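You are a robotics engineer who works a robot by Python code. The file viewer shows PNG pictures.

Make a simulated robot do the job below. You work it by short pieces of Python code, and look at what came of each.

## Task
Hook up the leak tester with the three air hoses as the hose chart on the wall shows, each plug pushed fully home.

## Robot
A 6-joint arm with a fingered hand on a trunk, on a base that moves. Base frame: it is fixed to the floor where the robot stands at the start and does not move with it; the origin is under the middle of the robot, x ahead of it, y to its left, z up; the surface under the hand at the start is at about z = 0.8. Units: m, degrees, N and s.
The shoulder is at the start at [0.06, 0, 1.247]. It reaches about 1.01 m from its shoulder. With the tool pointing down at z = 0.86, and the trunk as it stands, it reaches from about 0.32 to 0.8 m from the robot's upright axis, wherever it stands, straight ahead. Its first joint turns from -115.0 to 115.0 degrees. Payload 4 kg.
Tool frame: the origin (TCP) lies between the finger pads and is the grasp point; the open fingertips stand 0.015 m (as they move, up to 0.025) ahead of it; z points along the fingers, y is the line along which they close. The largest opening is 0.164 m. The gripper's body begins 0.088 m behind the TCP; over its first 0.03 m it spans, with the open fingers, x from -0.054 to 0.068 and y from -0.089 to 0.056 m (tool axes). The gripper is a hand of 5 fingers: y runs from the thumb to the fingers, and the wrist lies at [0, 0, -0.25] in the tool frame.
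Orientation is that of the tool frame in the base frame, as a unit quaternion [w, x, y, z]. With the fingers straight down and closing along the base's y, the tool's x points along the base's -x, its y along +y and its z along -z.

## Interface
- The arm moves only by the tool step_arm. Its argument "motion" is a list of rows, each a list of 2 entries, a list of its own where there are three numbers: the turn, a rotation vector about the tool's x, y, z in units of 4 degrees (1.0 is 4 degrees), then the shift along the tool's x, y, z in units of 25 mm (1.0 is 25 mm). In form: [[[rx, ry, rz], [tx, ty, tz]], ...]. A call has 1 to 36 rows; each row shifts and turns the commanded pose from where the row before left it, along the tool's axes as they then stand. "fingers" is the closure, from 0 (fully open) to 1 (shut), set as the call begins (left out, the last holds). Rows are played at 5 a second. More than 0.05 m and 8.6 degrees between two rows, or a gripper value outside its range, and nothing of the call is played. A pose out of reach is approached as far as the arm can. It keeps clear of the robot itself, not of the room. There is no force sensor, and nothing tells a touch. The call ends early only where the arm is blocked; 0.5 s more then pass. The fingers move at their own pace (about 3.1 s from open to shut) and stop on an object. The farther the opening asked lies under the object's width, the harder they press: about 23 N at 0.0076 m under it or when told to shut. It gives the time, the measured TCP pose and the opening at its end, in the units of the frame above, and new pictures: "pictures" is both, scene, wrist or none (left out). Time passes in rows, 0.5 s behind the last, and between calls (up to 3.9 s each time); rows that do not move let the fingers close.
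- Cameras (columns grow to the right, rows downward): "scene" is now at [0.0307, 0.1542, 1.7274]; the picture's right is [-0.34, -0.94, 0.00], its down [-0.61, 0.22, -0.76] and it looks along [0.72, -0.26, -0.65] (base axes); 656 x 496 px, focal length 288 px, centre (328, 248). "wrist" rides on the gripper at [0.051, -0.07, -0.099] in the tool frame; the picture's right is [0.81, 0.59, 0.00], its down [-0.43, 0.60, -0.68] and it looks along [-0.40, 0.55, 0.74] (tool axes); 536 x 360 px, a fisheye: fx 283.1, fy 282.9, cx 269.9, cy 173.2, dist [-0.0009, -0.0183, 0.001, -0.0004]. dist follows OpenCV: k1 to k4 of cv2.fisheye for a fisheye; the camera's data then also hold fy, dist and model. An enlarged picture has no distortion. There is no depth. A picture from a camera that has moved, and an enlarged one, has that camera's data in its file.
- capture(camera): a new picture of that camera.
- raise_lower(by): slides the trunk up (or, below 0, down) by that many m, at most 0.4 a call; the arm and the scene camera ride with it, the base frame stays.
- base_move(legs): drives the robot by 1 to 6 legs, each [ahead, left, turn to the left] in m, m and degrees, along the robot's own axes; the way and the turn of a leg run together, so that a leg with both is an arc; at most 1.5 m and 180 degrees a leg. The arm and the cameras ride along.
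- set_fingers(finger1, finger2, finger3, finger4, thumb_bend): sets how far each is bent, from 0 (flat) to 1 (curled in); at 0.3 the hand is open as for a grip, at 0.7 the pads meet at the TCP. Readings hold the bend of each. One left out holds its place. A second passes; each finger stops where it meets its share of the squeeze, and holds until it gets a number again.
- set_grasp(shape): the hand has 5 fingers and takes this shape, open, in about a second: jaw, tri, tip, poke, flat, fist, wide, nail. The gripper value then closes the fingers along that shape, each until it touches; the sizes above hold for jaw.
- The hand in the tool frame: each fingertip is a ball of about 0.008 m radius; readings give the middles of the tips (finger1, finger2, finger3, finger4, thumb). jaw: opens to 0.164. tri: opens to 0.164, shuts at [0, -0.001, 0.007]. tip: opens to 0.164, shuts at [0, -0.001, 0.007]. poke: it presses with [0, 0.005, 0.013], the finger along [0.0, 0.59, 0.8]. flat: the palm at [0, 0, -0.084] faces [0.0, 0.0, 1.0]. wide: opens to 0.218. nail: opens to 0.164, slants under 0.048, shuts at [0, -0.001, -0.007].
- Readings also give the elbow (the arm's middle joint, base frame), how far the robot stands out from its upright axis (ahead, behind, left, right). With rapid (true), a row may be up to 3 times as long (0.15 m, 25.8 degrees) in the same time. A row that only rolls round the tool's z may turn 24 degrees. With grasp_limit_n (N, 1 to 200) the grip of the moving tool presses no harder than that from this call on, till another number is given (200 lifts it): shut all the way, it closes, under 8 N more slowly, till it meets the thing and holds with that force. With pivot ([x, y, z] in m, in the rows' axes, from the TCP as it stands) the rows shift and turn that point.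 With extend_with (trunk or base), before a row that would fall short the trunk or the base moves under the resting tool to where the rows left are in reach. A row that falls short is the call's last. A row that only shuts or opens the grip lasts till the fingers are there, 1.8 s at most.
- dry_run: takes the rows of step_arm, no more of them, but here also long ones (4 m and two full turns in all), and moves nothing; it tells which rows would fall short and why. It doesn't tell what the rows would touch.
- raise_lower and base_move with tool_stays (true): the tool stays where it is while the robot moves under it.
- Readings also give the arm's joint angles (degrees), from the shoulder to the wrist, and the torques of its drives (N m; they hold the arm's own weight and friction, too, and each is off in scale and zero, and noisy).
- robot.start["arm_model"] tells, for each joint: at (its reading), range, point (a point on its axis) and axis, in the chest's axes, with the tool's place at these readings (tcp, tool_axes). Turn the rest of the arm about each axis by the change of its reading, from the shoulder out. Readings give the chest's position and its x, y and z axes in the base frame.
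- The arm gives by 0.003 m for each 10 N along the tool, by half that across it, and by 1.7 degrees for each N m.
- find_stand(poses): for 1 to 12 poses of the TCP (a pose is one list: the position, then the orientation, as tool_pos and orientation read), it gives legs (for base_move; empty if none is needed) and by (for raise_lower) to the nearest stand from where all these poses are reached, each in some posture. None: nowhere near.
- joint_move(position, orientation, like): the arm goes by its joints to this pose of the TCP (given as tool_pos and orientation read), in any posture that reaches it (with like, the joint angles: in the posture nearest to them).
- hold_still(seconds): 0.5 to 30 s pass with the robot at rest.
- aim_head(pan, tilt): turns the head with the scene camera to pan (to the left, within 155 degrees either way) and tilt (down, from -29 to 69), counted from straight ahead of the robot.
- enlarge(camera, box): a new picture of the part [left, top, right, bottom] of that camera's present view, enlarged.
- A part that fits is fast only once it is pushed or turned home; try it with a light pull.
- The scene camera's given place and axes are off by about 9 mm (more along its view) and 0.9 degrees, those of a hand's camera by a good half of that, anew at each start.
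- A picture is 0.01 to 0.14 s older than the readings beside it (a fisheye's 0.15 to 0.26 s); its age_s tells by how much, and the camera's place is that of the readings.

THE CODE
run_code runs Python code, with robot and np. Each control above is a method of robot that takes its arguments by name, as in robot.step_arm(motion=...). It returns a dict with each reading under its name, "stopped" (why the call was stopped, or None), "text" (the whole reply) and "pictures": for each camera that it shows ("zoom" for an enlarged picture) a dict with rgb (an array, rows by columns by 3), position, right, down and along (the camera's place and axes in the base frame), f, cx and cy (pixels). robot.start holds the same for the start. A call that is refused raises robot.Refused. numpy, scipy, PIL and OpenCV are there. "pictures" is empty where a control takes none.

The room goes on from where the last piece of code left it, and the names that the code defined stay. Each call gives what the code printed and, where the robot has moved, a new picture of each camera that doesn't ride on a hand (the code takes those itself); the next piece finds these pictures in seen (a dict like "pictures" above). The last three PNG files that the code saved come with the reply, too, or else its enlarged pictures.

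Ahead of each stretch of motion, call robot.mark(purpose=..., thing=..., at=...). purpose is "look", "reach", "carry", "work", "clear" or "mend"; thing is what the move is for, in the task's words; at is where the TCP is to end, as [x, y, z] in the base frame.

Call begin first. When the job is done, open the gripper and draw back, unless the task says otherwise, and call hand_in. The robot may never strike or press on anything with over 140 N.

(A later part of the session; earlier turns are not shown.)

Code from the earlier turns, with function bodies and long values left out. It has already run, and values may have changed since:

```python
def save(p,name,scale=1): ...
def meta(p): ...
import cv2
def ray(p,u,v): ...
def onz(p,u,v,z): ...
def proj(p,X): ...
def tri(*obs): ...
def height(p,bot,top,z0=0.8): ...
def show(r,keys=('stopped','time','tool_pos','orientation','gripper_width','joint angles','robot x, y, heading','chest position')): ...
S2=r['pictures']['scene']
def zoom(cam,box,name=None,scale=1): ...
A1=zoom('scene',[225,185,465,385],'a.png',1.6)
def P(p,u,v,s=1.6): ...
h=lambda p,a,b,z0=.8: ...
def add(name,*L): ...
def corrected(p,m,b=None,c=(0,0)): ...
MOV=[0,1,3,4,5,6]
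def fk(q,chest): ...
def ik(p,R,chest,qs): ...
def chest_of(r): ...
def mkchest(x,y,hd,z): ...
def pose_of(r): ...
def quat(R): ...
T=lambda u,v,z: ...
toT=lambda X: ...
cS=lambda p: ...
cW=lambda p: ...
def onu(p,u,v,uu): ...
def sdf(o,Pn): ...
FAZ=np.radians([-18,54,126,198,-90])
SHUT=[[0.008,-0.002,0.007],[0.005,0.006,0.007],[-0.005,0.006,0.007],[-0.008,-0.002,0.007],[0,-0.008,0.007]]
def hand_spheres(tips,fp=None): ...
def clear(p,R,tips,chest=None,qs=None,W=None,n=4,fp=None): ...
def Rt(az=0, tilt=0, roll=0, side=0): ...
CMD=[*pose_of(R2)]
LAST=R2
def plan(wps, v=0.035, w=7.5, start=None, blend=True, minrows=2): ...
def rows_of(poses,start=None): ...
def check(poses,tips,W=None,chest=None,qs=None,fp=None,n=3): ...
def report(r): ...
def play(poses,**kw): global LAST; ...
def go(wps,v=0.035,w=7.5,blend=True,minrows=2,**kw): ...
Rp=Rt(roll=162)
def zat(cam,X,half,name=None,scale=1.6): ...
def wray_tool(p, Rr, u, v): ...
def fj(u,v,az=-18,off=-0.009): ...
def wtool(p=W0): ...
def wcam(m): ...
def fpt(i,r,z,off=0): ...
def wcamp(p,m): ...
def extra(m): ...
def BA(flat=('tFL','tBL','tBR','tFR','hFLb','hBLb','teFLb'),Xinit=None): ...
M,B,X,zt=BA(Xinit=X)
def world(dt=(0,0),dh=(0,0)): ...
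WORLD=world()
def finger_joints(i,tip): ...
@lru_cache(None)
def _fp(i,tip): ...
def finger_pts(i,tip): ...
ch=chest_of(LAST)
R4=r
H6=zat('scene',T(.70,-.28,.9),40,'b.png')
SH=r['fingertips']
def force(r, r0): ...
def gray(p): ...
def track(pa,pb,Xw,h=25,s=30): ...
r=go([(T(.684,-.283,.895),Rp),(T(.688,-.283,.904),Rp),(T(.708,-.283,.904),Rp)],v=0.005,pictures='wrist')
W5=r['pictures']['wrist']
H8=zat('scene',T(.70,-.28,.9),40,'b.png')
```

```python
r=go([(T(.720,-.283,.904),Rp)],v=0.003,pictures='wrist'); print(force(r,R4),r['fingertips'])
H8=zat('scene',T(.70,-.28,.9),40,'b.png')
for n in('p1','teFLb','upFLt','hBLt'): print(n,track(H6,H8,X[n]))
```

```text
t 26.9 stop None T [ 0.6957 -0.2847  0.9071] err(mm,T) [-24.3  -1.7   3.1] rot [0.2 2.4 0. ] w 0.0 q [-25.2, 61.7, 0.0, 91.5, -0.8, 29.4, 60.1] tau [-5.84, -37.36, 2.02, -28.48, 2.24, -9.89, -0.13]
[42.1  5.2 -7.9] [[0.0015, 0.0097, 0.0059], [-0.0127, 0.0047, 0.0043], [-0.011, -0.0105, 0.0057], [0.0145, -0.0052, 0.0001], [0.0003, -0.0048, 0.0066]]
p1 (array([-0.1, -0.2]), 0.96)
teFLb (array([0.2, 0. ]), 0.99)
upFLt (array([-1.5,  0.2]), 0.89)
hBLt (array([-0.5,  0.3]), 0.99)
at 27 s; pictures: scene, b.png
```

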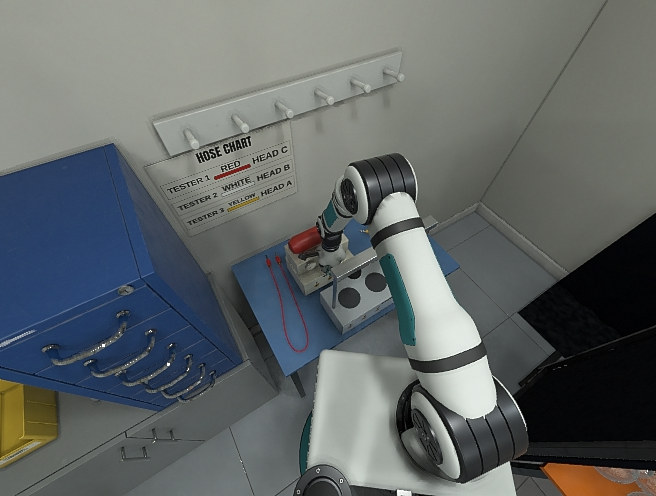

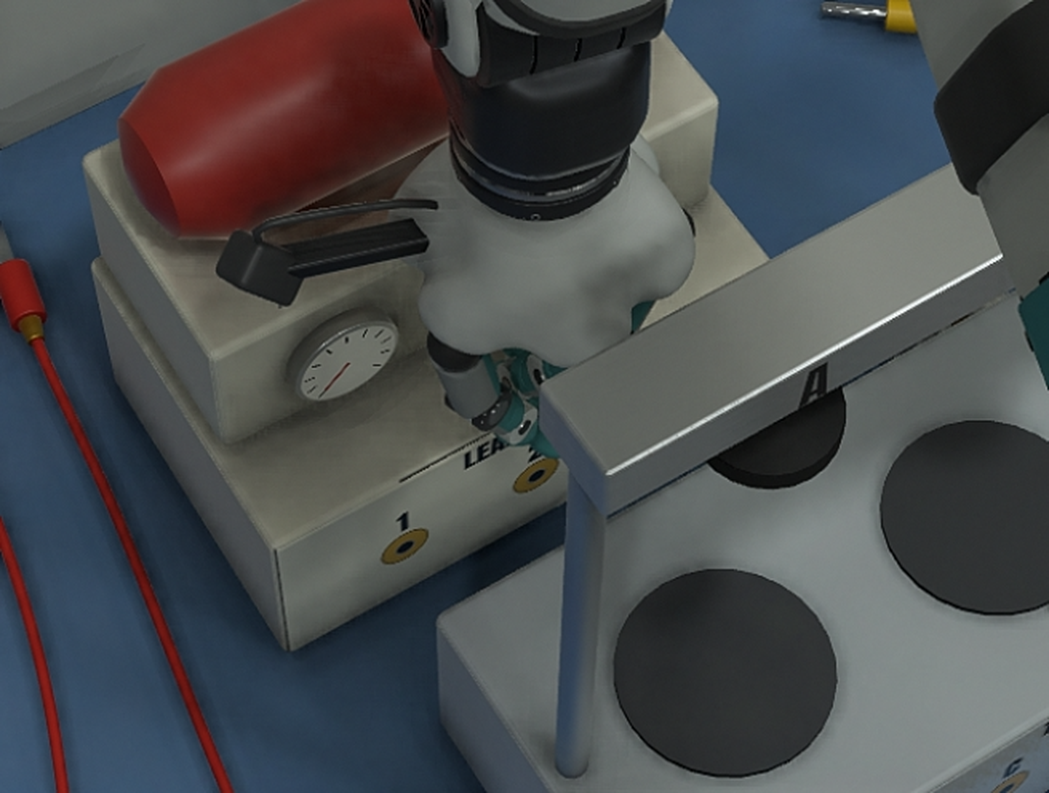

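```python
robot.mark(purpose='reach',thing='test head (to see if it slides for room)',at=T(.655,-.34,1.012).tolist())
ps=plan([(T(.676,-.283,.906),Rp),(T(.674,-.32,.97),Rp),(T(.656,-.34,1.012),Rp)],v=0.022); check(ps[3:],SHUT,n=5)
r=play(ps,fingers=0.9); R6=r; print(r['fingertips'])
H9=zat('scene',T(.58,-.3,1.0),55,'a.png')
robot.mark(purpose='work',thing='test head (light press)',at=T(.635,-.34,1.012).tolist())
r=go([(T(.632,-.34,1.012),Rp)],v=0.004); print(force(r,R6))
H10=zat('scene',T(.58,-.3,1.0),55,'b.png')
for n,Xw in dict(bar=T(.555,-.212,1.13),hBLt=X['hBLt'],hFLt=X['hFLt'],p1=X['p1']).items(): print(n,track(H9,H10,Xw,h=15))
```

```text
7 rows, ikerr 0.0 qend [-18.  45.   0. 105.  -0.  31.  52.] qmin [-24.  45.   0.  98.  -0.  24.  52.] qmax [-18.  57.   0. 105.  -0.  31.  58.] [('palm/bar', (8, 6)), ('f4/bar', (14, 6)), ('palm/padA', (16, 5)), ('palm/padB', (17, 6)), ('f1/gauges', (22, 0))]
t 29.4 stop None T [ 0.654  -0.3393  1.0139] err(mm,T) [-2.   0.7  1.9] rot [ 0.1  0.  -0.1] w 0.0158 q [-17.6, 43.3, 0.0, 106.7, 0.2, 30.0, 51.8] tau [0.81, -21.98, 2.08, -7.1, 0.06, 0.24, -0.21]
[[0.0164, -0.0054, 0.0073], [0.0082, 0.0131, 0.0075], [-0.0082, 0.0131, 0.0072], [-0.0153, -0.0051, 0.0065], [0.0016, -0.0168, 0.0075]]
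t 31.7 stop None T [ 0.6343 -0.3406  1.0139] err(mm,T) [ 2.3 -0.6  1.9] rot [-0.2  1.7 -0.4] w 0.0156 q [-17.0, 41.8, 0.0, 109.7, -1.3, 29.9, 52.8] tau [3.67, -19.48, 2.1, -1.11, -0.51, 2.35, -0.35]
[-10.2  -1.9  -0.2]
bar (array([-3.9, -0.2]), 0.96)
hBLt (array([-0.2, -0.4]), 0.99)
hFLt (array([-0.9,  0. ]), 0.97)
p1 (array([0.1, 0.3]), 0.92)
at 32 s; pictures: scene, a.png, b.png
```

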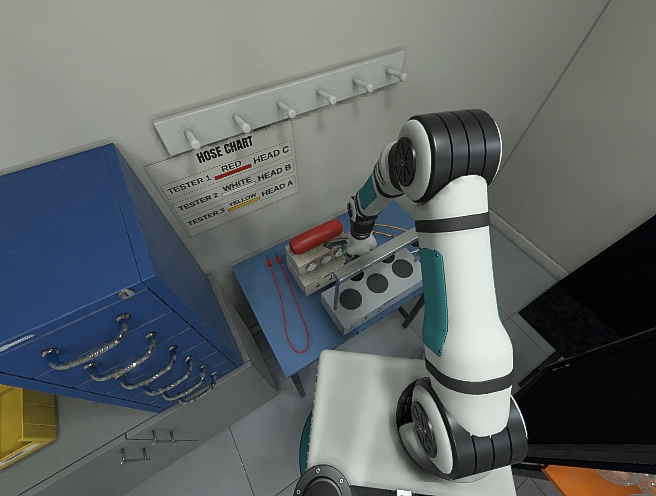

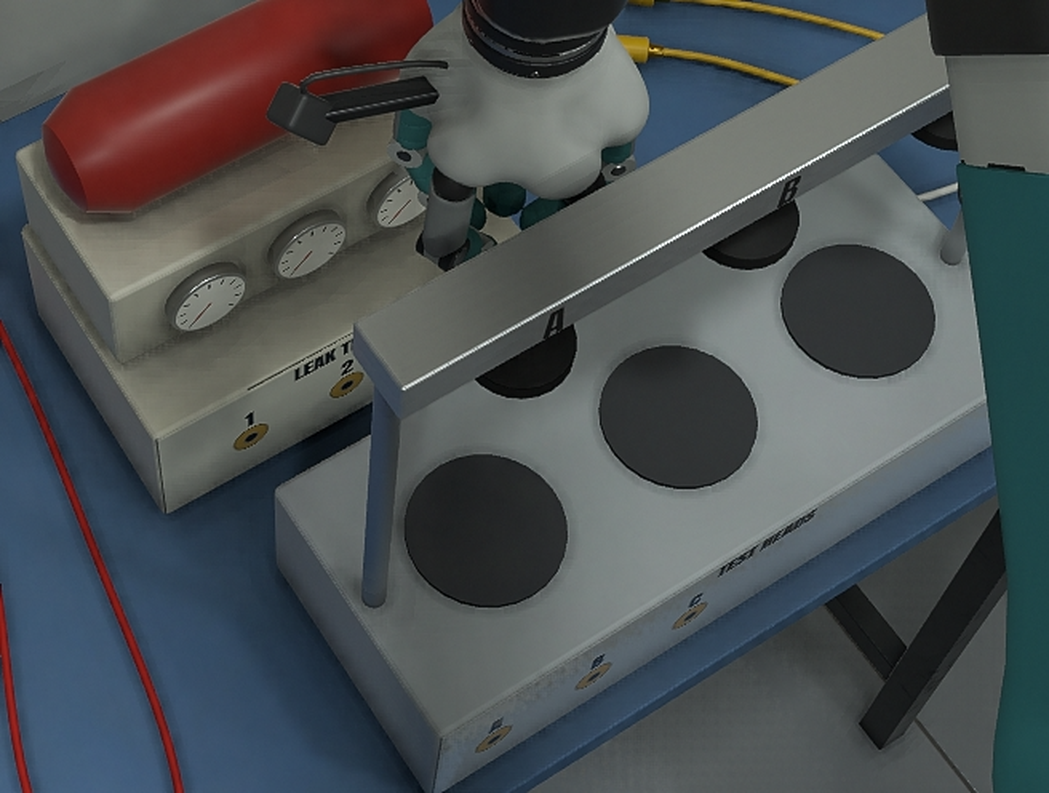

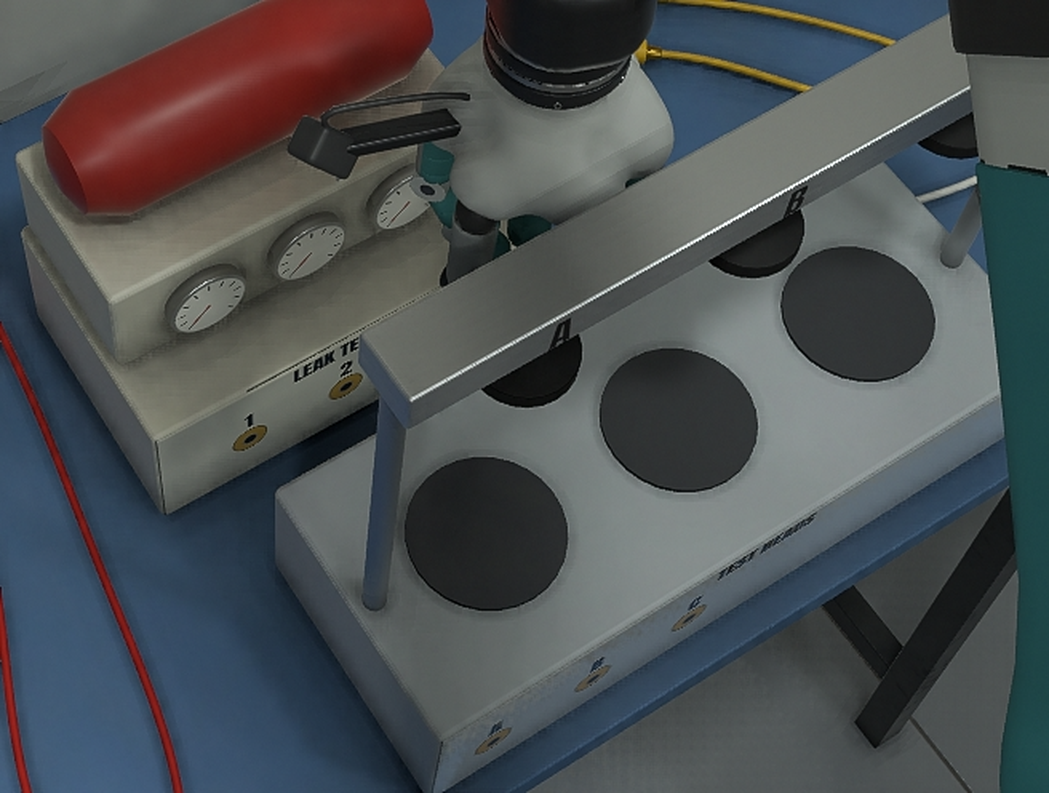

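```python
robot.mark(purpose='reach',thing='test head (left end, to slide it clear of the tester ports)',at=T(.565,-.13,.95).tolist())
r=go([(T(.652,-.34,1.012),Rp)],v=0.006)
Rq=Rt(roll=162+90)
print('cam',toT(Rq@[.051,-.07,0]))
ps=plan([(T(.675,-.29,1.005),Rp),(T(.675,-.15,1.0),Rt(roll=162)),(T(.60,-.10,0.99),Rt(roll=150))],v=0.03); check(ps,SHUT,n=5)
for ro in (72,90,108,144,162,216): print(ro,toT(Rt(roll=ro)@[.051,-.07,0]),[round(float(np.degrees(np.arctan2(*toT(Rt(roll=ro)@[np.cos(a),np.sin(a),0])[[1,0]])))) for a in FAZ])
H11=zat('scene',T(.58,-.3,1.0),55,'b.png')
for n,Xw in dict(bar=T(.555,-.212,1.13),hBLt=X['hBLt'],hFLt=X['hFLt'],p1=X['p1']).items(): print(n,track(H9,H11,Xw,h=15))
print(LAST['chest position'],meta(S2)['position'])
for uv in [(440,655),(420,720),(980,712)]: print([toT(onz(*P(cS(A1),*uv),z)) for z in (1.15,1.22)])
```

```text
t 33.3 stop None T [ 0.6487 -0.3389  1.0153] err(mm,T) [-3.3  1.1  3.3] rot [-0.   0.1 -0.2] w 0.0158 q [-17.4, 42.9, 0.0, 107.5, 0.1, 29.6, 51.7] tau [1.55, -22.51, 2.15, -6.68, 0.23, 0.09, -0.3]
cam [ 0.0823 -0.0269  0.    ]
12 rows, ikerr 0.0 qend [-47.  40.   0. 120.   0.  19.  69.] qmin [-47.  40.   0. 105.   0.  19.  53.] qmax [-18.  45.   0. 120.   0.  30.  73.] [('palm/bar', (8, 0)), ('palm/padA', (11, 0)), ('f4/bar', (14, 0)), ('f4/padA', (17, 1)), ('palm/padB', (22, 0))]
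72 [-0.0823  0.0269  0.    ] [126, 54, -18, -90, -162]
90 [-0.07   0.051  0.   ] [108, 36, -36, -108, -180]
108 [-0.0508  0.0701  0.    ] [90, 18, -54, -126, 162]
144 [0.0001 0.0866 0.    ] [54, -18, -90, -162, 126]
162 [0.0269 0.0823 0.    ] [36, -36, -108, -180, 108]
216 [0.0824 0.0267 0.    ] [-18, -90, -162, 126, 54]
bar (array([-0.1,  0. ]), 0.96)
hBLt (array([-0.1,  0. ]), 0.99)
hFLt (array([-0.1,  0. ]), 0.97)
p1 (array([-0.1,  0. ]), 1.0)
[0.1479, -0.1099, 1.3656] [0.2599 0.0472 1.8243]
[array([ 0.4103, -0.0756,  1.15  ]), array([ 0.3945, -0.0659,  1.22  ])]
[array([ 0.3858, -0.0475,  1.15  ]), array([ 0.3726, -0.0408,  1.22  ])]
[array([ 0.2226, -0.3195,  1.15  ]), array([ 0.2262, -0.2847,  1.22  ])]
at 33 s; pictures: scene, b.png
```

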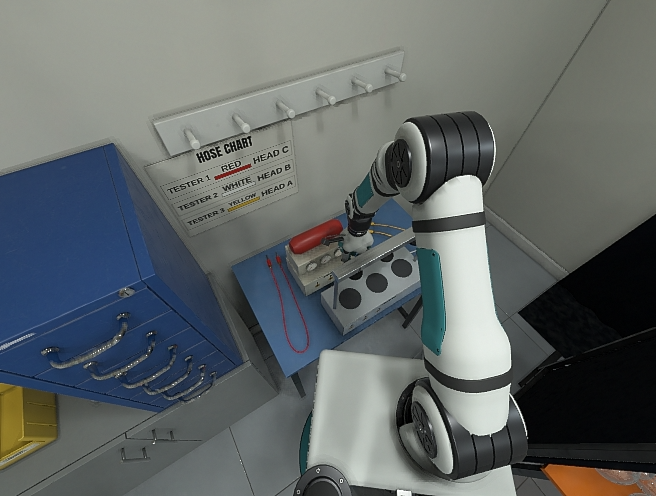

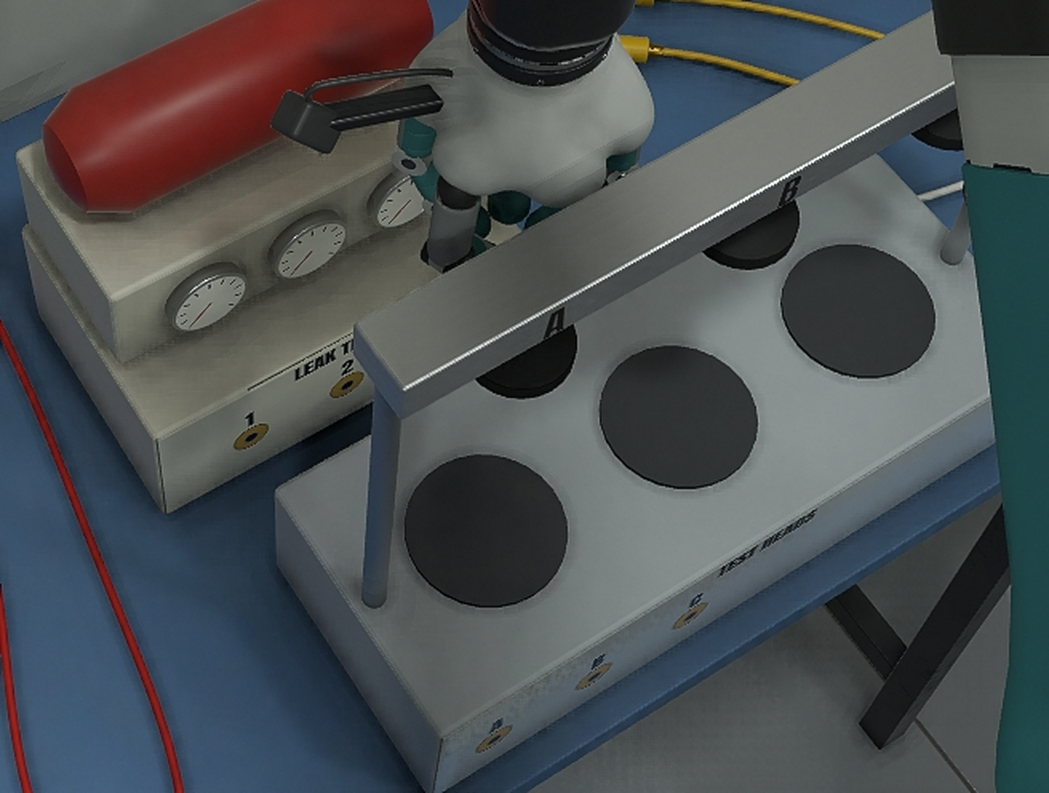

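```python
CMD[0]=CMD[0]+T(-.002,.0005,.002)
Rpush=Rt(roll=36,side=-8)
ps=plan([(T(.678,-.29,1.005),Rt(roll=150)),(T(.675,-.17,0.99),Rt(roll=115)),(T(.62,-.115,0.94),Rt(roll=70,side=-5)),(T(.585,-.135,0.87),Rt(roll=40,side=-8)),(T(.583,-.155,0.822),Rpush)],v=0.03,w=8.3)
check(ps[1:],SHUT,n=6)
for v in (-.155,-.165,-.17): print(v,clear(T(.583,v,.822),Rpush,LAST['fingertips'],chest_of(LAST),[-40,60,0,100,0,20,-60],n=6))
print(clear(T(.56,-.38,.822),Rpush,LAST['fingertips'],chest_of(LAST),[-10,60,0,100,0,20,-60],W=world(dh=(-.02,-.21)),n=6))
```

```text
18 rows, ikerr 0.0 qend [-44.  67.   0. 109. -57.   9.   9.] qmin [-47.  44.   0. 105. -57.   9.  -1.] qmax [-21.  67.   0. 114.   0.  30.  49.] [('f2/table', (6, 17)), ('f1/table', (7, 17)), ('f3/table', (7, 17)), ('f4/table', (8, 17)), ('f5/table', (8, 17)), ('palm/padA', (13, 0))]
-0.155 (array([-44.099 ,  66.6199,   0.    , 109.0842, -57.3276,   9.4469,
         9.4395]), np.float64(6.773585331089222e-06), [('f2/table', 5), ('f1/table', 6), ('f3/table', 6), ('f5/table', 9), ('f4/head', 9), ('f4/table', 10)])
-0.165 (array([-42.7012,  66.593 ,   0.    , 109.2468, -59.0913,   9.288 ,
         9.8142]), np.float64(7.528143364734164e-06), [('f4/head', -1), ('f5/head', 1), ('f2/table', 5), ('palm/postL', 6), ('f1/table', 6), ('f3/table', 6)])
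-0.17 (array([-41.9999,  66.5822,   0.    , 109.313 , -59.9264,   9.2164,
         9.9517]), np.float64(7.887411991866938e-06), [('f4/head', -6), ('f5/head', -4), ('palm/postL', 2), ('f2/table', 5), ('f1/table', 6), ('f3/table', 6)])
(array([-12.5816,  67.0717,   0.    , 106.6793, -68.9506,   7.7223,
       -10.5499]), np.float64(4.597937567012882e-06), [('f4/head', -6), ('f5/head', -4), ('palm/postL', 0), ('f2/table', 5), ('f1/table', 6), ('f3/table', 6)])
at 33 s; pictures: none, as the robot has not moved
```

```python
Rpush=Rt(roll=36,side=-8,tilt=8)
ps=plan([(T(.678,-.29,1.005),Rt(roll=150)),(T(.675,-.17,0.99),Rt(roll=115)),(T(.625,-.115,0.94),Rt(roll=70,side=-5,tilt=5)),(T(.595,-.135,0.87),Rt(roll=40,side=-8,tilt=8)),(T(.592,-.155,0.825),Rpush)],v=0.03,w=8.3)
check(ps[1:],SHUT,n=6)
r=play(ps,pictures='wrist'); R7=r
W6=r['pictures']['wrist']; save(W6,'a.png',2)
H12=zat('scene',T(.62,-.35,.88),80,'b.png')
```

```text
18 rows, ikerr 0.0 qend [ -44.   66.    0.  113. -125.   11.   78.] qmin [ -47.   44.    0.  105. -125.    8.   14.] qmax [-21.  66.   0. 117.   0.  30.  78.] [('f1/table', (9, 17)), ('f2/table', (9, 17)), ('f5/table', (11, 17)), ('f3/table', (11, 17)), ('f4/table', (12, 17)), ('palm/padA', (13, 0))]
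t 37.6 stop None T [ 0.5931 -0.1544  0.8259] err(mm,T) [1.1 0.6 0.9] rot [0.3 0.1 0.1] w 0.0158 q [-44.3, 65.7, 0.0, 113.5, -126.9, 10.6, 79.0] tau [0.91, -21.65, 1.95, -2.0, 0.2, 0.47, -0.28]
at 38 s; pictures: scene, a.png, b.png
```

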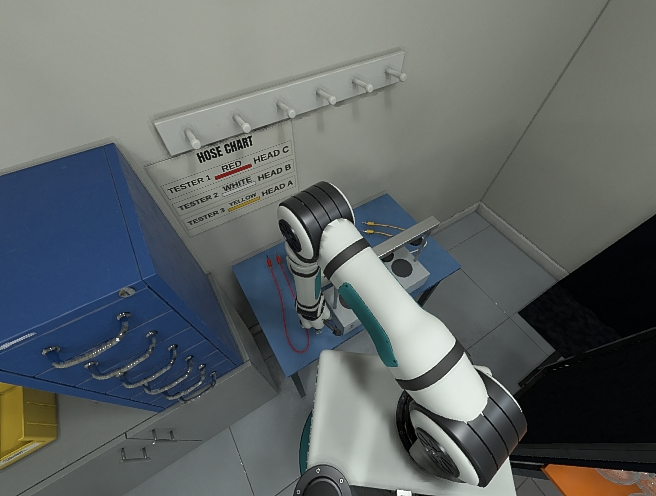

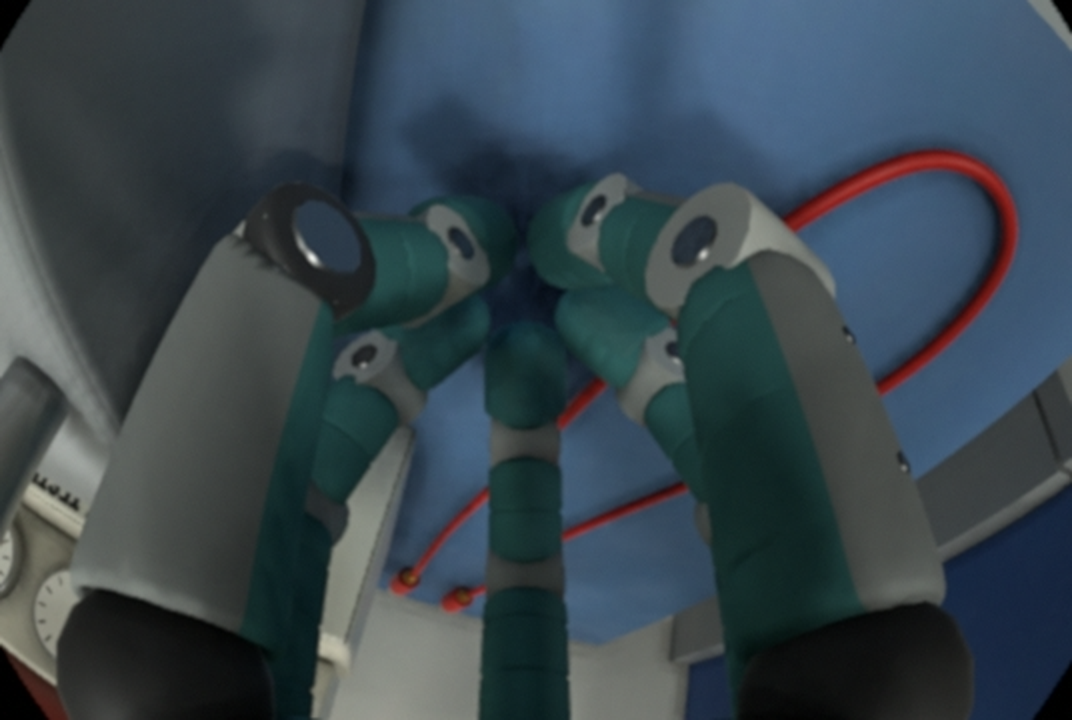

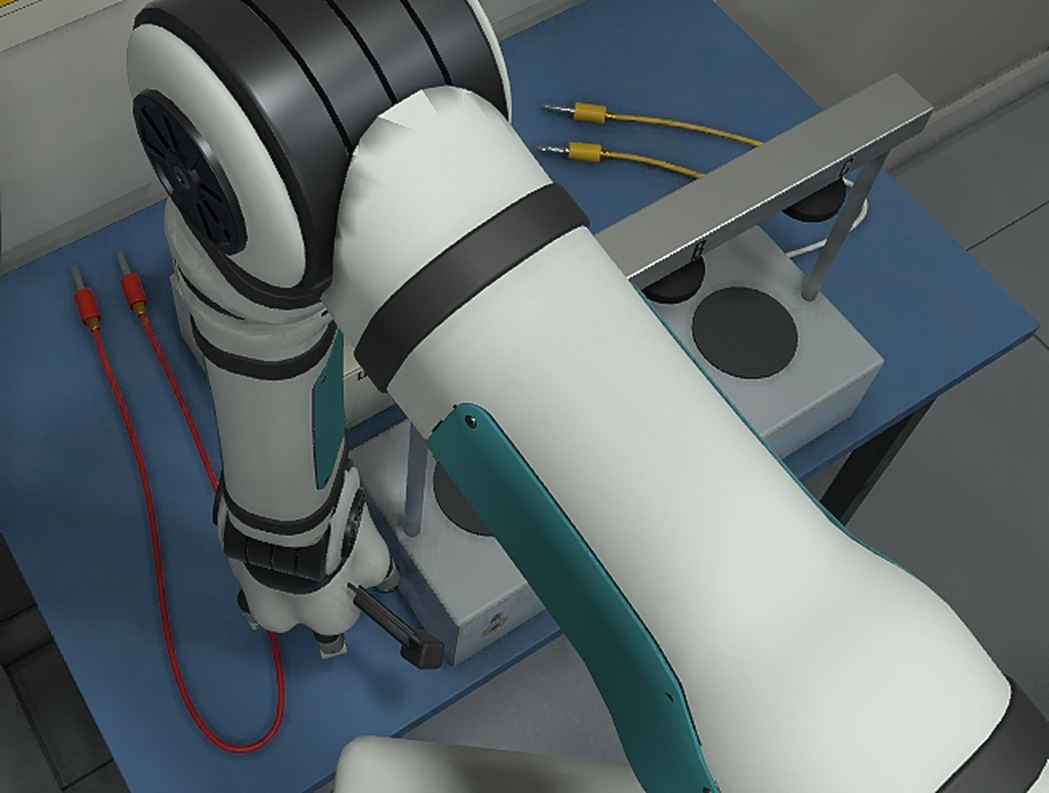

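```python
robot.mark(purpose='work',thing='test head (slide it clear of the tester ports)',at=T(.575,-.39,.825).tolist())
ps=plan([(T(.588,-.225,0.825),Rpush)],v=0.007); check(ps,SHUT,W={k:v for k,v in WORLD.items() if k in('table','tlow','tup')})
r=play(ps,pictures='wrist'); print(force(r,R7),r['fingertips'])
W7=r['pictures']['wrist']; save(W7,'a.png',2)
H13=zat('scene',T(.62,-.35,.88),80,'b.png')
for n in ('hFLt','hFRt','barFRt','pA'): print(n,track(H12,H13,X[n],h=12))
```

```text
13 rows, ikerr 0.0 qend [ -34.   66.    0.  114. -140.   11.   82.] qmin [ -44.   66.    0.  113. -140.   11.   79.] qmax [ -34.   66.    0.  114. -127.   11.   82.] [('f1/table', (9, 0)), ('f2/table', (9, 0)), ('f5/table', (11, 0))]
t 40.6 stop None T [ 0.5794 -0.216   0.8266] err(mm,T) [-8.6  9.   1.6] rot [-1.8  0.1 -1.4] w 0.0154 q [-35.9, 65.7, 0.0, 115.5, -134.2, 13.4, 79.3] tau [13.16, -25.07, 2.12, -5.75, 0.26, 5.92, -1.01]
[  5.1 -27.2  -0.9] [[0.0102, -0.0031, 0.0039], [0.007, 0.0087, 0.0046], [-0.0061, 0.0106, 0.0051], [-0.01, -0.0008, 0.0032], [0.0001, -0.0115, 0.0047]]
hFLt (array([285.,  17.]), 0.96)
hFRt (array([  4.9, -52.7]), 0.99)
barFRt (array([  4.8, -50.7]), 0.76)
pA (array([-10.1, -55.4]), 0.86)
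at 41 s; pictures: scene, a.png, b.png
```

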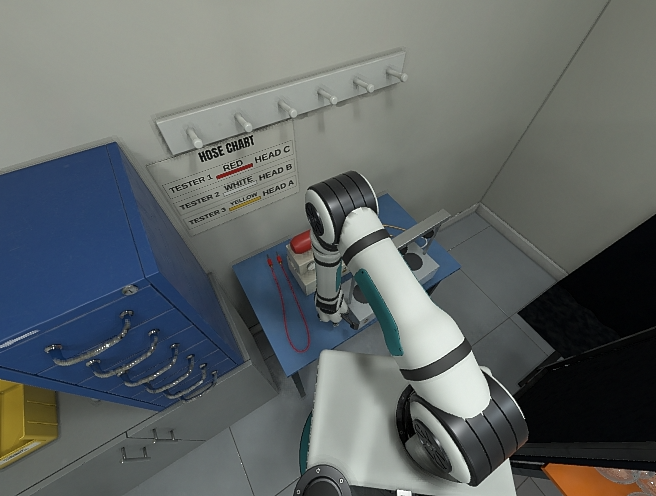

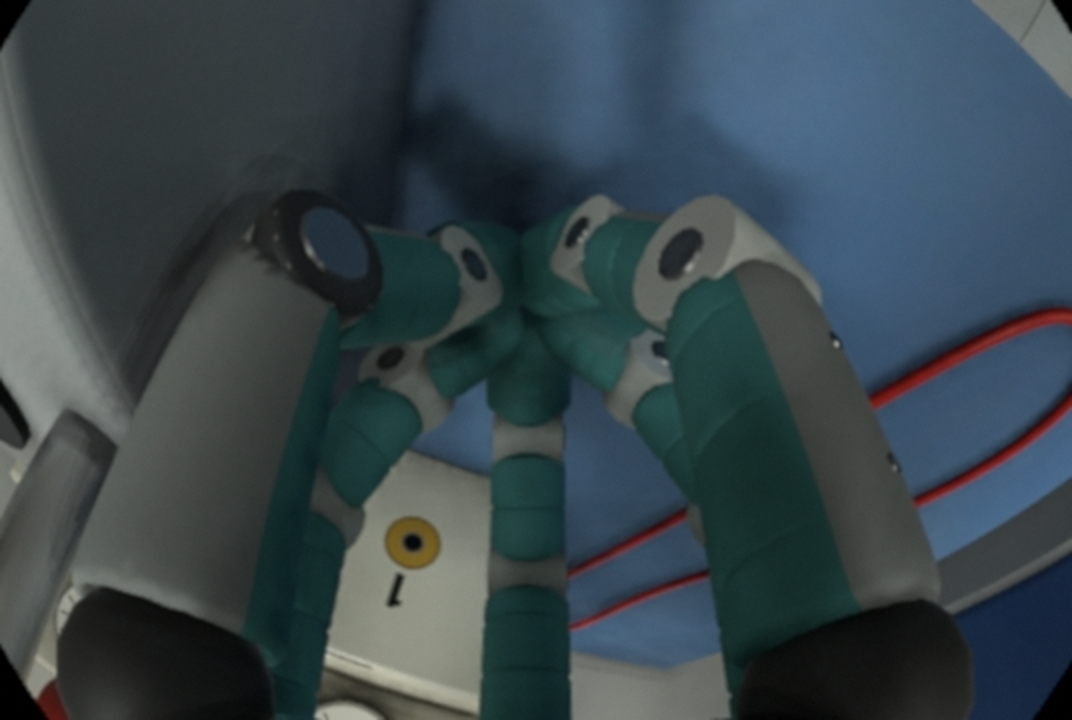

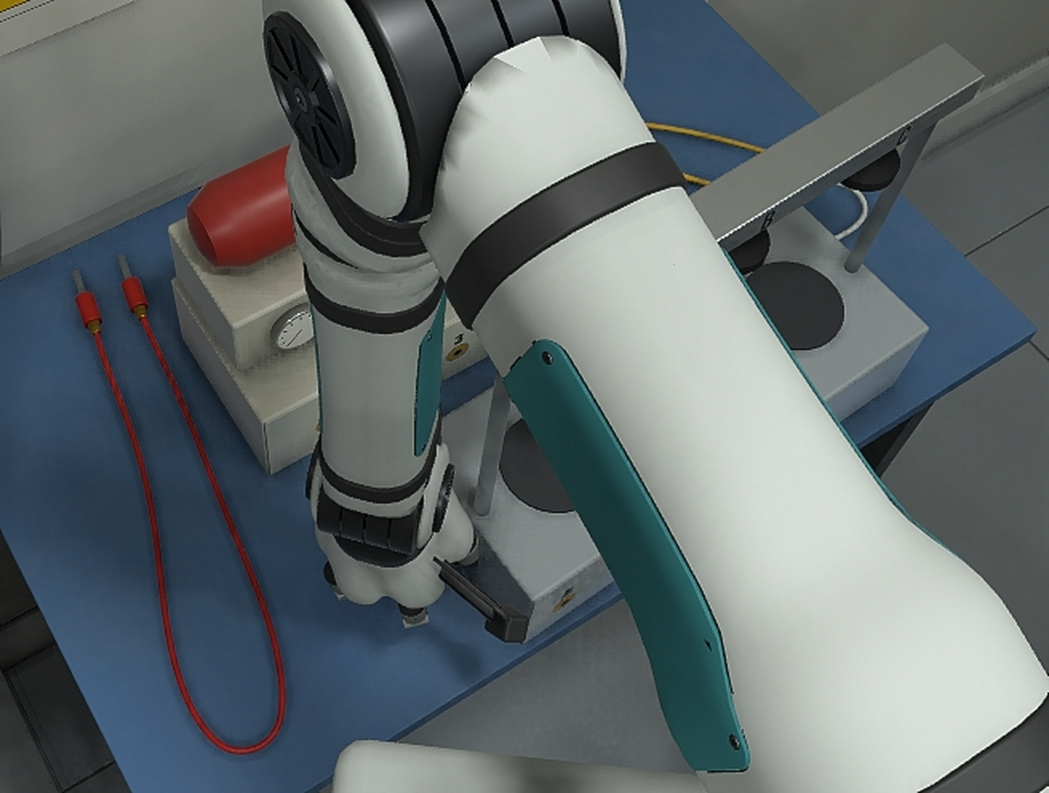

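```python
r=go([(T(.603,-.30,0.825),Rpush)],v=0.008,pictures='wrist'); print(force(r,R7),r['fingertips'])
W8=r['pictures']['wrist']; save(W8,'a.png',2); R8=r
H14=zat('scene',T(.62,-.42,.88),80,'b.png')
```

```text
t 42.6 stop stopped in row 8: the arm was blocked; the commanded pose is now the measured one T [ 0.579  -0.2528  0.8244] err(mm,T) [-24.   47.2  -0.6] rot [-4.4  0.5 -1.4] w 0.0152 q [-32.7, 66.4, 0.0, 114.6, -128.5, 15.1, 70.1] tau [5.48, -23.52, 2.14, -3.89, 0.32, 2.63, -0.5]
time: 42.6
tool_pos: [0.6081, -0.1713, 0.8244]
orientation: [0.1, 0.245, 0.961, -0.077]
gripper_width: 0.0152
shape: jaw
bend: [0.67, 0.67, 0.66, 0.68, 0.66]
fingertips: [[0.0151, -0.0036, 0.0067], [0.009, 0.0123, 0.006], [-0.0093, 0.0129, 0.0072], [-0.0129, -0.0028, 0.0051], [0.0, -0.0129, 0.0052]]
joint angles: [-32.7, 66.4, 0.0, 114.6, -128.5, 15.1, 70.1]
joint torques: [5.48, -23.52, 2.14, -3.89, 0.32, 2.63, -0.5]
elbow: [0.5349, -0.1266, 1.4726]
joints allow a turn about the tool's z of: [100.0, -240.0]
trunk travel left (down, up): [-0.894, 0.096]
robot x, y, heading: [0.1455, -0.111, -30.3]
stands out: [0.48, 0.345, 0.313, 0.315]
chest position: [0.1488, -0.1088, 1.3657]
chest axes: [[0.8663, -0.4995, -0.0007], [0.4995, 0.8663, -0.0027], [0.002, 0.002, 1.0]]
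head pan, tilt: [4.9, 54.9]
stopped in row 8: the arm was blocked; the commanded pose is now the measured one
[  1.9 -10.1   0.1] [[0.0151, -0.0036, 0.0067], [0.009, 0.0123, 0.006], [-0.0093, 0.0129, 0.0072], [-0.0129, -0.0028, 0.0051], [0.0, -0.0129, 0.0052]]
at 43 s; pictures: scene, a.png, b.png
```

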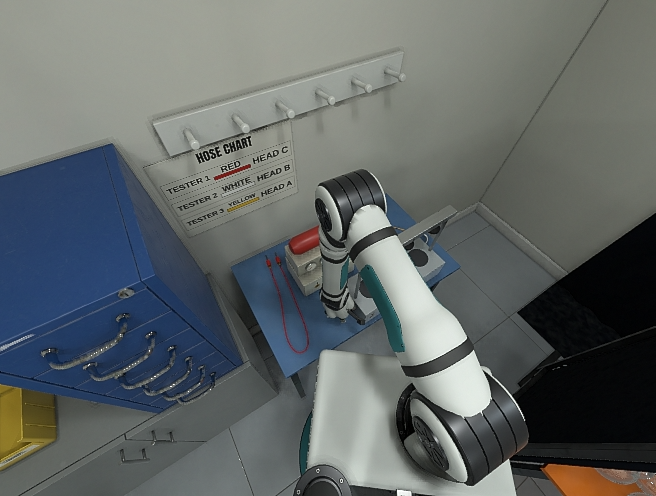

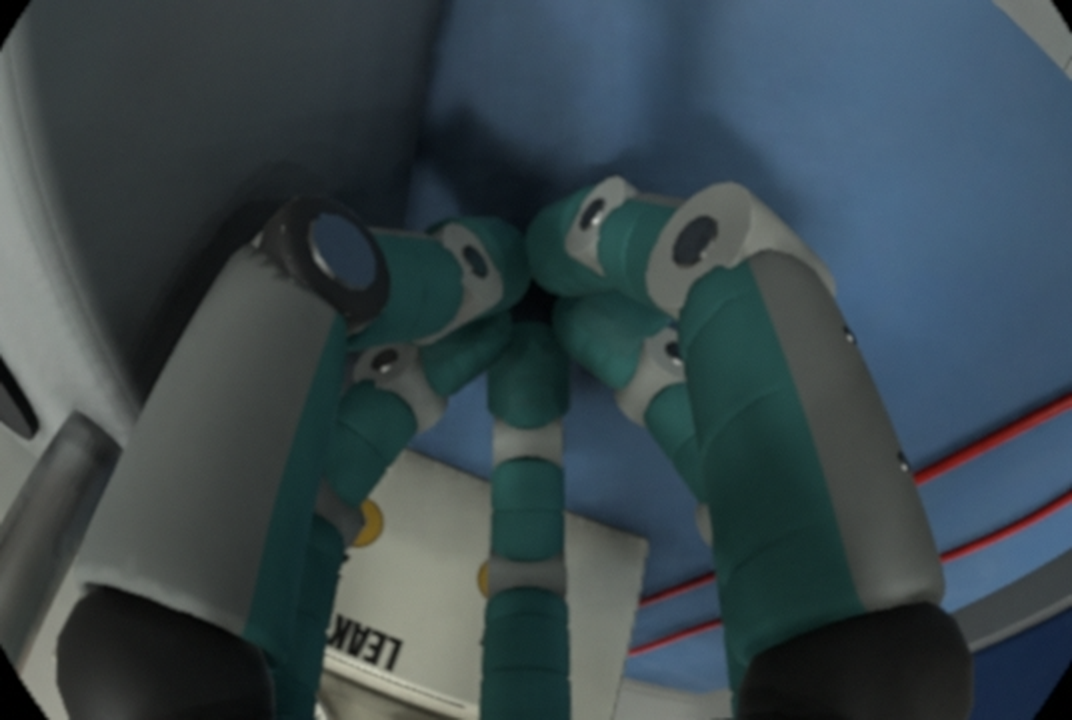

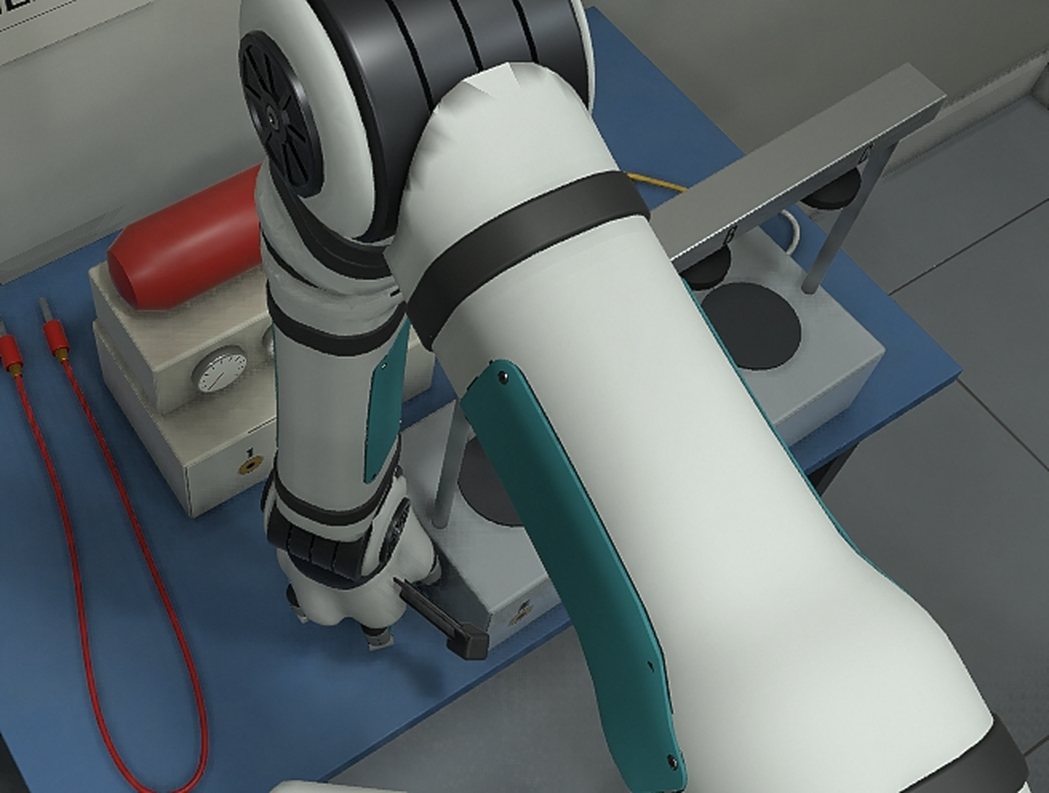

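```python
c=cS(H14)
for n,(u,v,z) in dict(FRt=(884,351,.888),FLt=(492,613,.888),barFR=(946,97,1.131),barBR=(905,63,1.131),postR=(809,290,.889),postL=(440,524,.889),tFR=(962,369,.7995),teFLb=(195,519,.7995)).items(): print(n,toT(onz(*P(c,u,v),z)))
print(toT(X['tFR']),toT(X['teFLb']))
H15=zat('scene',T(.62,-.68,.88),35,'a.png')
H16=zat('scene',T(.56,-.29,.95),35,'b.png')
print(clear(*pose_of(LAST),LAST['fingertips'],chest_of(LAST),LAST['joint angles'],W=world(dh=(-.01,-.09)),n=8))
```

```text
FRt [ 0.5037 -0.68    0.888 ]
FLt [ 0.4922 -0.2946  0.888 ]
barFR [ 0.5605 -0.6751  1.131 ]
barBR [ 0.5962 -0.674   1.131 ]
postR [ 0.5763 -0.6693  0.889 ]
postL [ 0.5651 -0.3019  0.889 ]
tFR [ 0.4791 -0.7895  0.7995]
teFLb [ 0.6983 -0.1716  0.7995]
[ 0.478  -0.7904  0.7992] [ 0.7    -0.1706  0.7993]
(array([ -32.651 ,   66.407 ,    0.    ,  114.5892, -128.8174,   15.0522,
         70.2238]), np.float64(2.483250636000931e-06), [('f5/head', 7), ('f4/head', 7), ('f1/table', 7), ('f2/table', 8), ('f3/table', 10), ('f5/table', 13), ('palm/postL', 15), ('f4/table', 15)])
at 43 s; pictures: a.png, b.png
```

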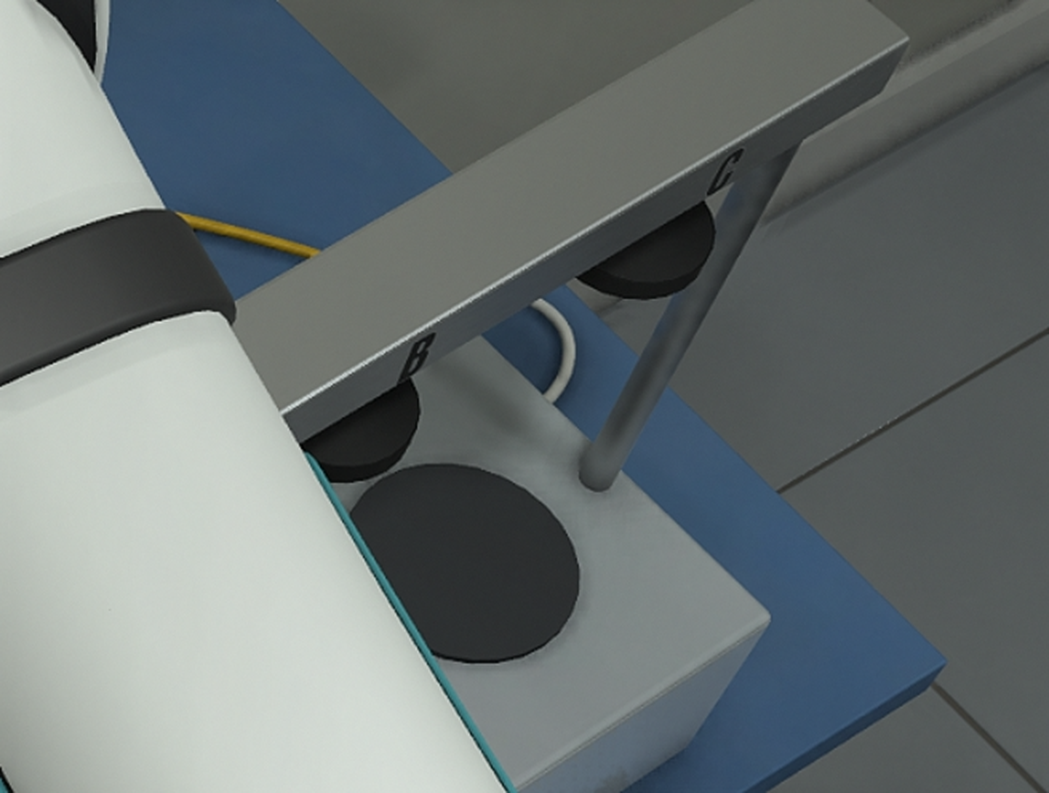

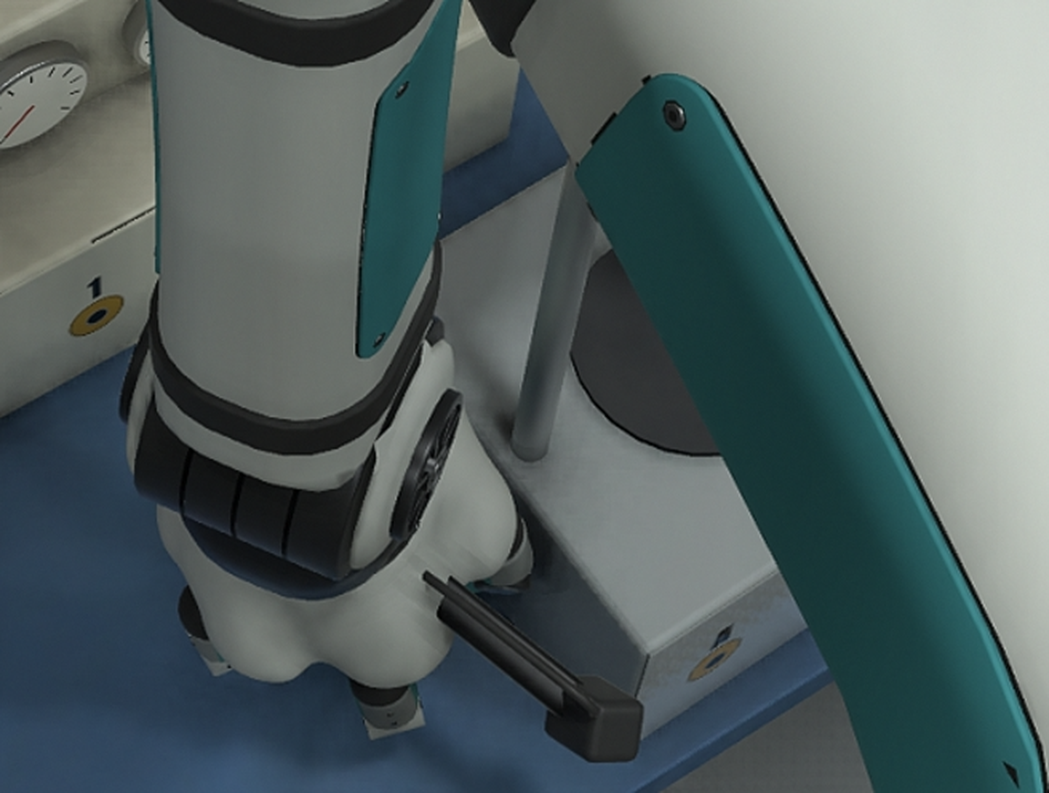

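```python
Rpush=CMD[1].copy()
r=go([(T(.592,-.33,0.826),Rpush)],v=0.005,pictures='wrist'); print(force(r,R7),r['fingertips'])
W9=r['pictures']['wrist']; save(W9,'a.png',2); R9=r
H14=zat('scene',T(.62,-.47,.88),80,'b.png')
```

```text
t 46.7 stop None T [ 0.5893 -0.3193  0.8245] err(mm,T) [-2.7 10.7 -1.5] rot [-1.6  0.2 -1.1] w 0.0132 q [-23.4, 67.0, 0.0, 110.9, -124.9, 14.3, 57.8] tau [14.73, -29.41, 2.0, -9.48, 0.19, 7.61, -0.95]
[  3.7 -31.    2.1] [[0.0151, -0.0036, 0.0067], [0.009, 0.0123, 0.006], [-0.009, 0.0141, 0.0079], [-0.0109, 0.0009, 0.0045], [-0.0001, -0.0069, 0.0026]]
at 47 s; pictures: scene, a.png, b.png
```

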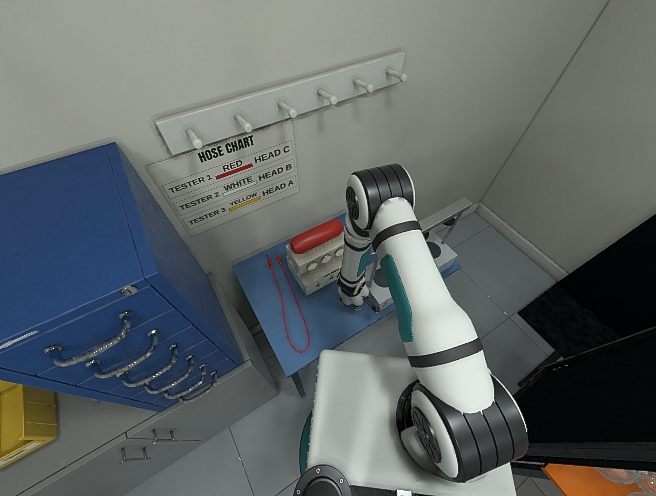

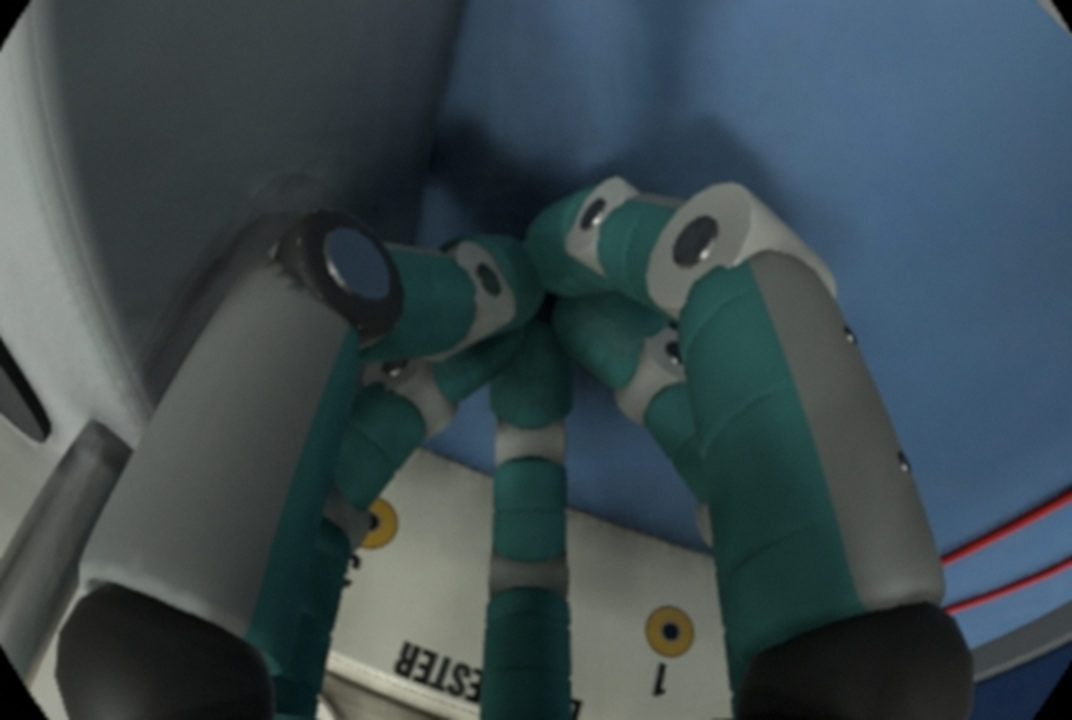

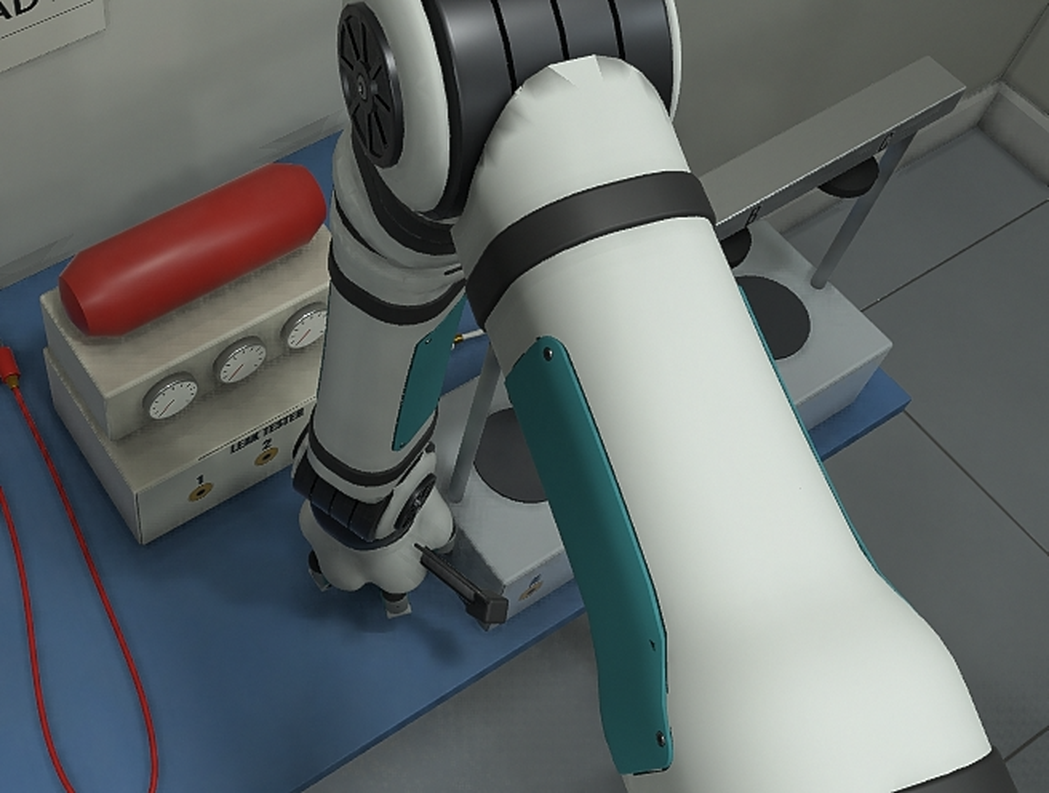

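```python
c=cS(H14)
for n,(u,v,z) in dict(FRt=(892,344,.888),FLt=(505,586,.888),postR=(818,285,.889),postL=(455,498,.889)).items(): print(n,toT(onz(*P(c,u,v),z)))
r=go([(T(.572,-.382,0.826),Rpush)],v=0.005,pictures='wrist'); print(force(r,R7),r['fingertips'])
W10=r['pictures']['wrist']; save(W10,'a.png',2); R10=r
H14=zat('scene',T(.62,-.52,.88),80,'b.png')
```

```text
FRt [ 0.5036 -0.7448  0.888 ]
FLt [ 0.5011 -0.3566  0.888 ]
postR [ 0.5758 -0.7348  0.889 ]
postL [ 0.575  -0.3672  0.889 ]
t 50.1 stop None T [ 0.5689 -0.3702  0.8237] err(mm,T) [-3.1 11.8 -2.3] rot [-1.7  0.6  0.3] w 0.0133 q [-15.5, 67.0, 0.0, 111.4, -134.6, 14.4, 58.3] tau [15.87, -30.25, 2.04, -11.98, 0.82, 7.62, -0.34]
[  1.4 -33.9  -0.2] [[0.0153, -0.0046, 0.0058], [0.009, 0.0123, 0.006], [-0.0077, 0.0154, 0.0067], [-0.0096, 0.0036, 0.0038], [0.0007, -0.0087, 0.0025]]
at 50 s; pictures: scene, a.png, b.png
```

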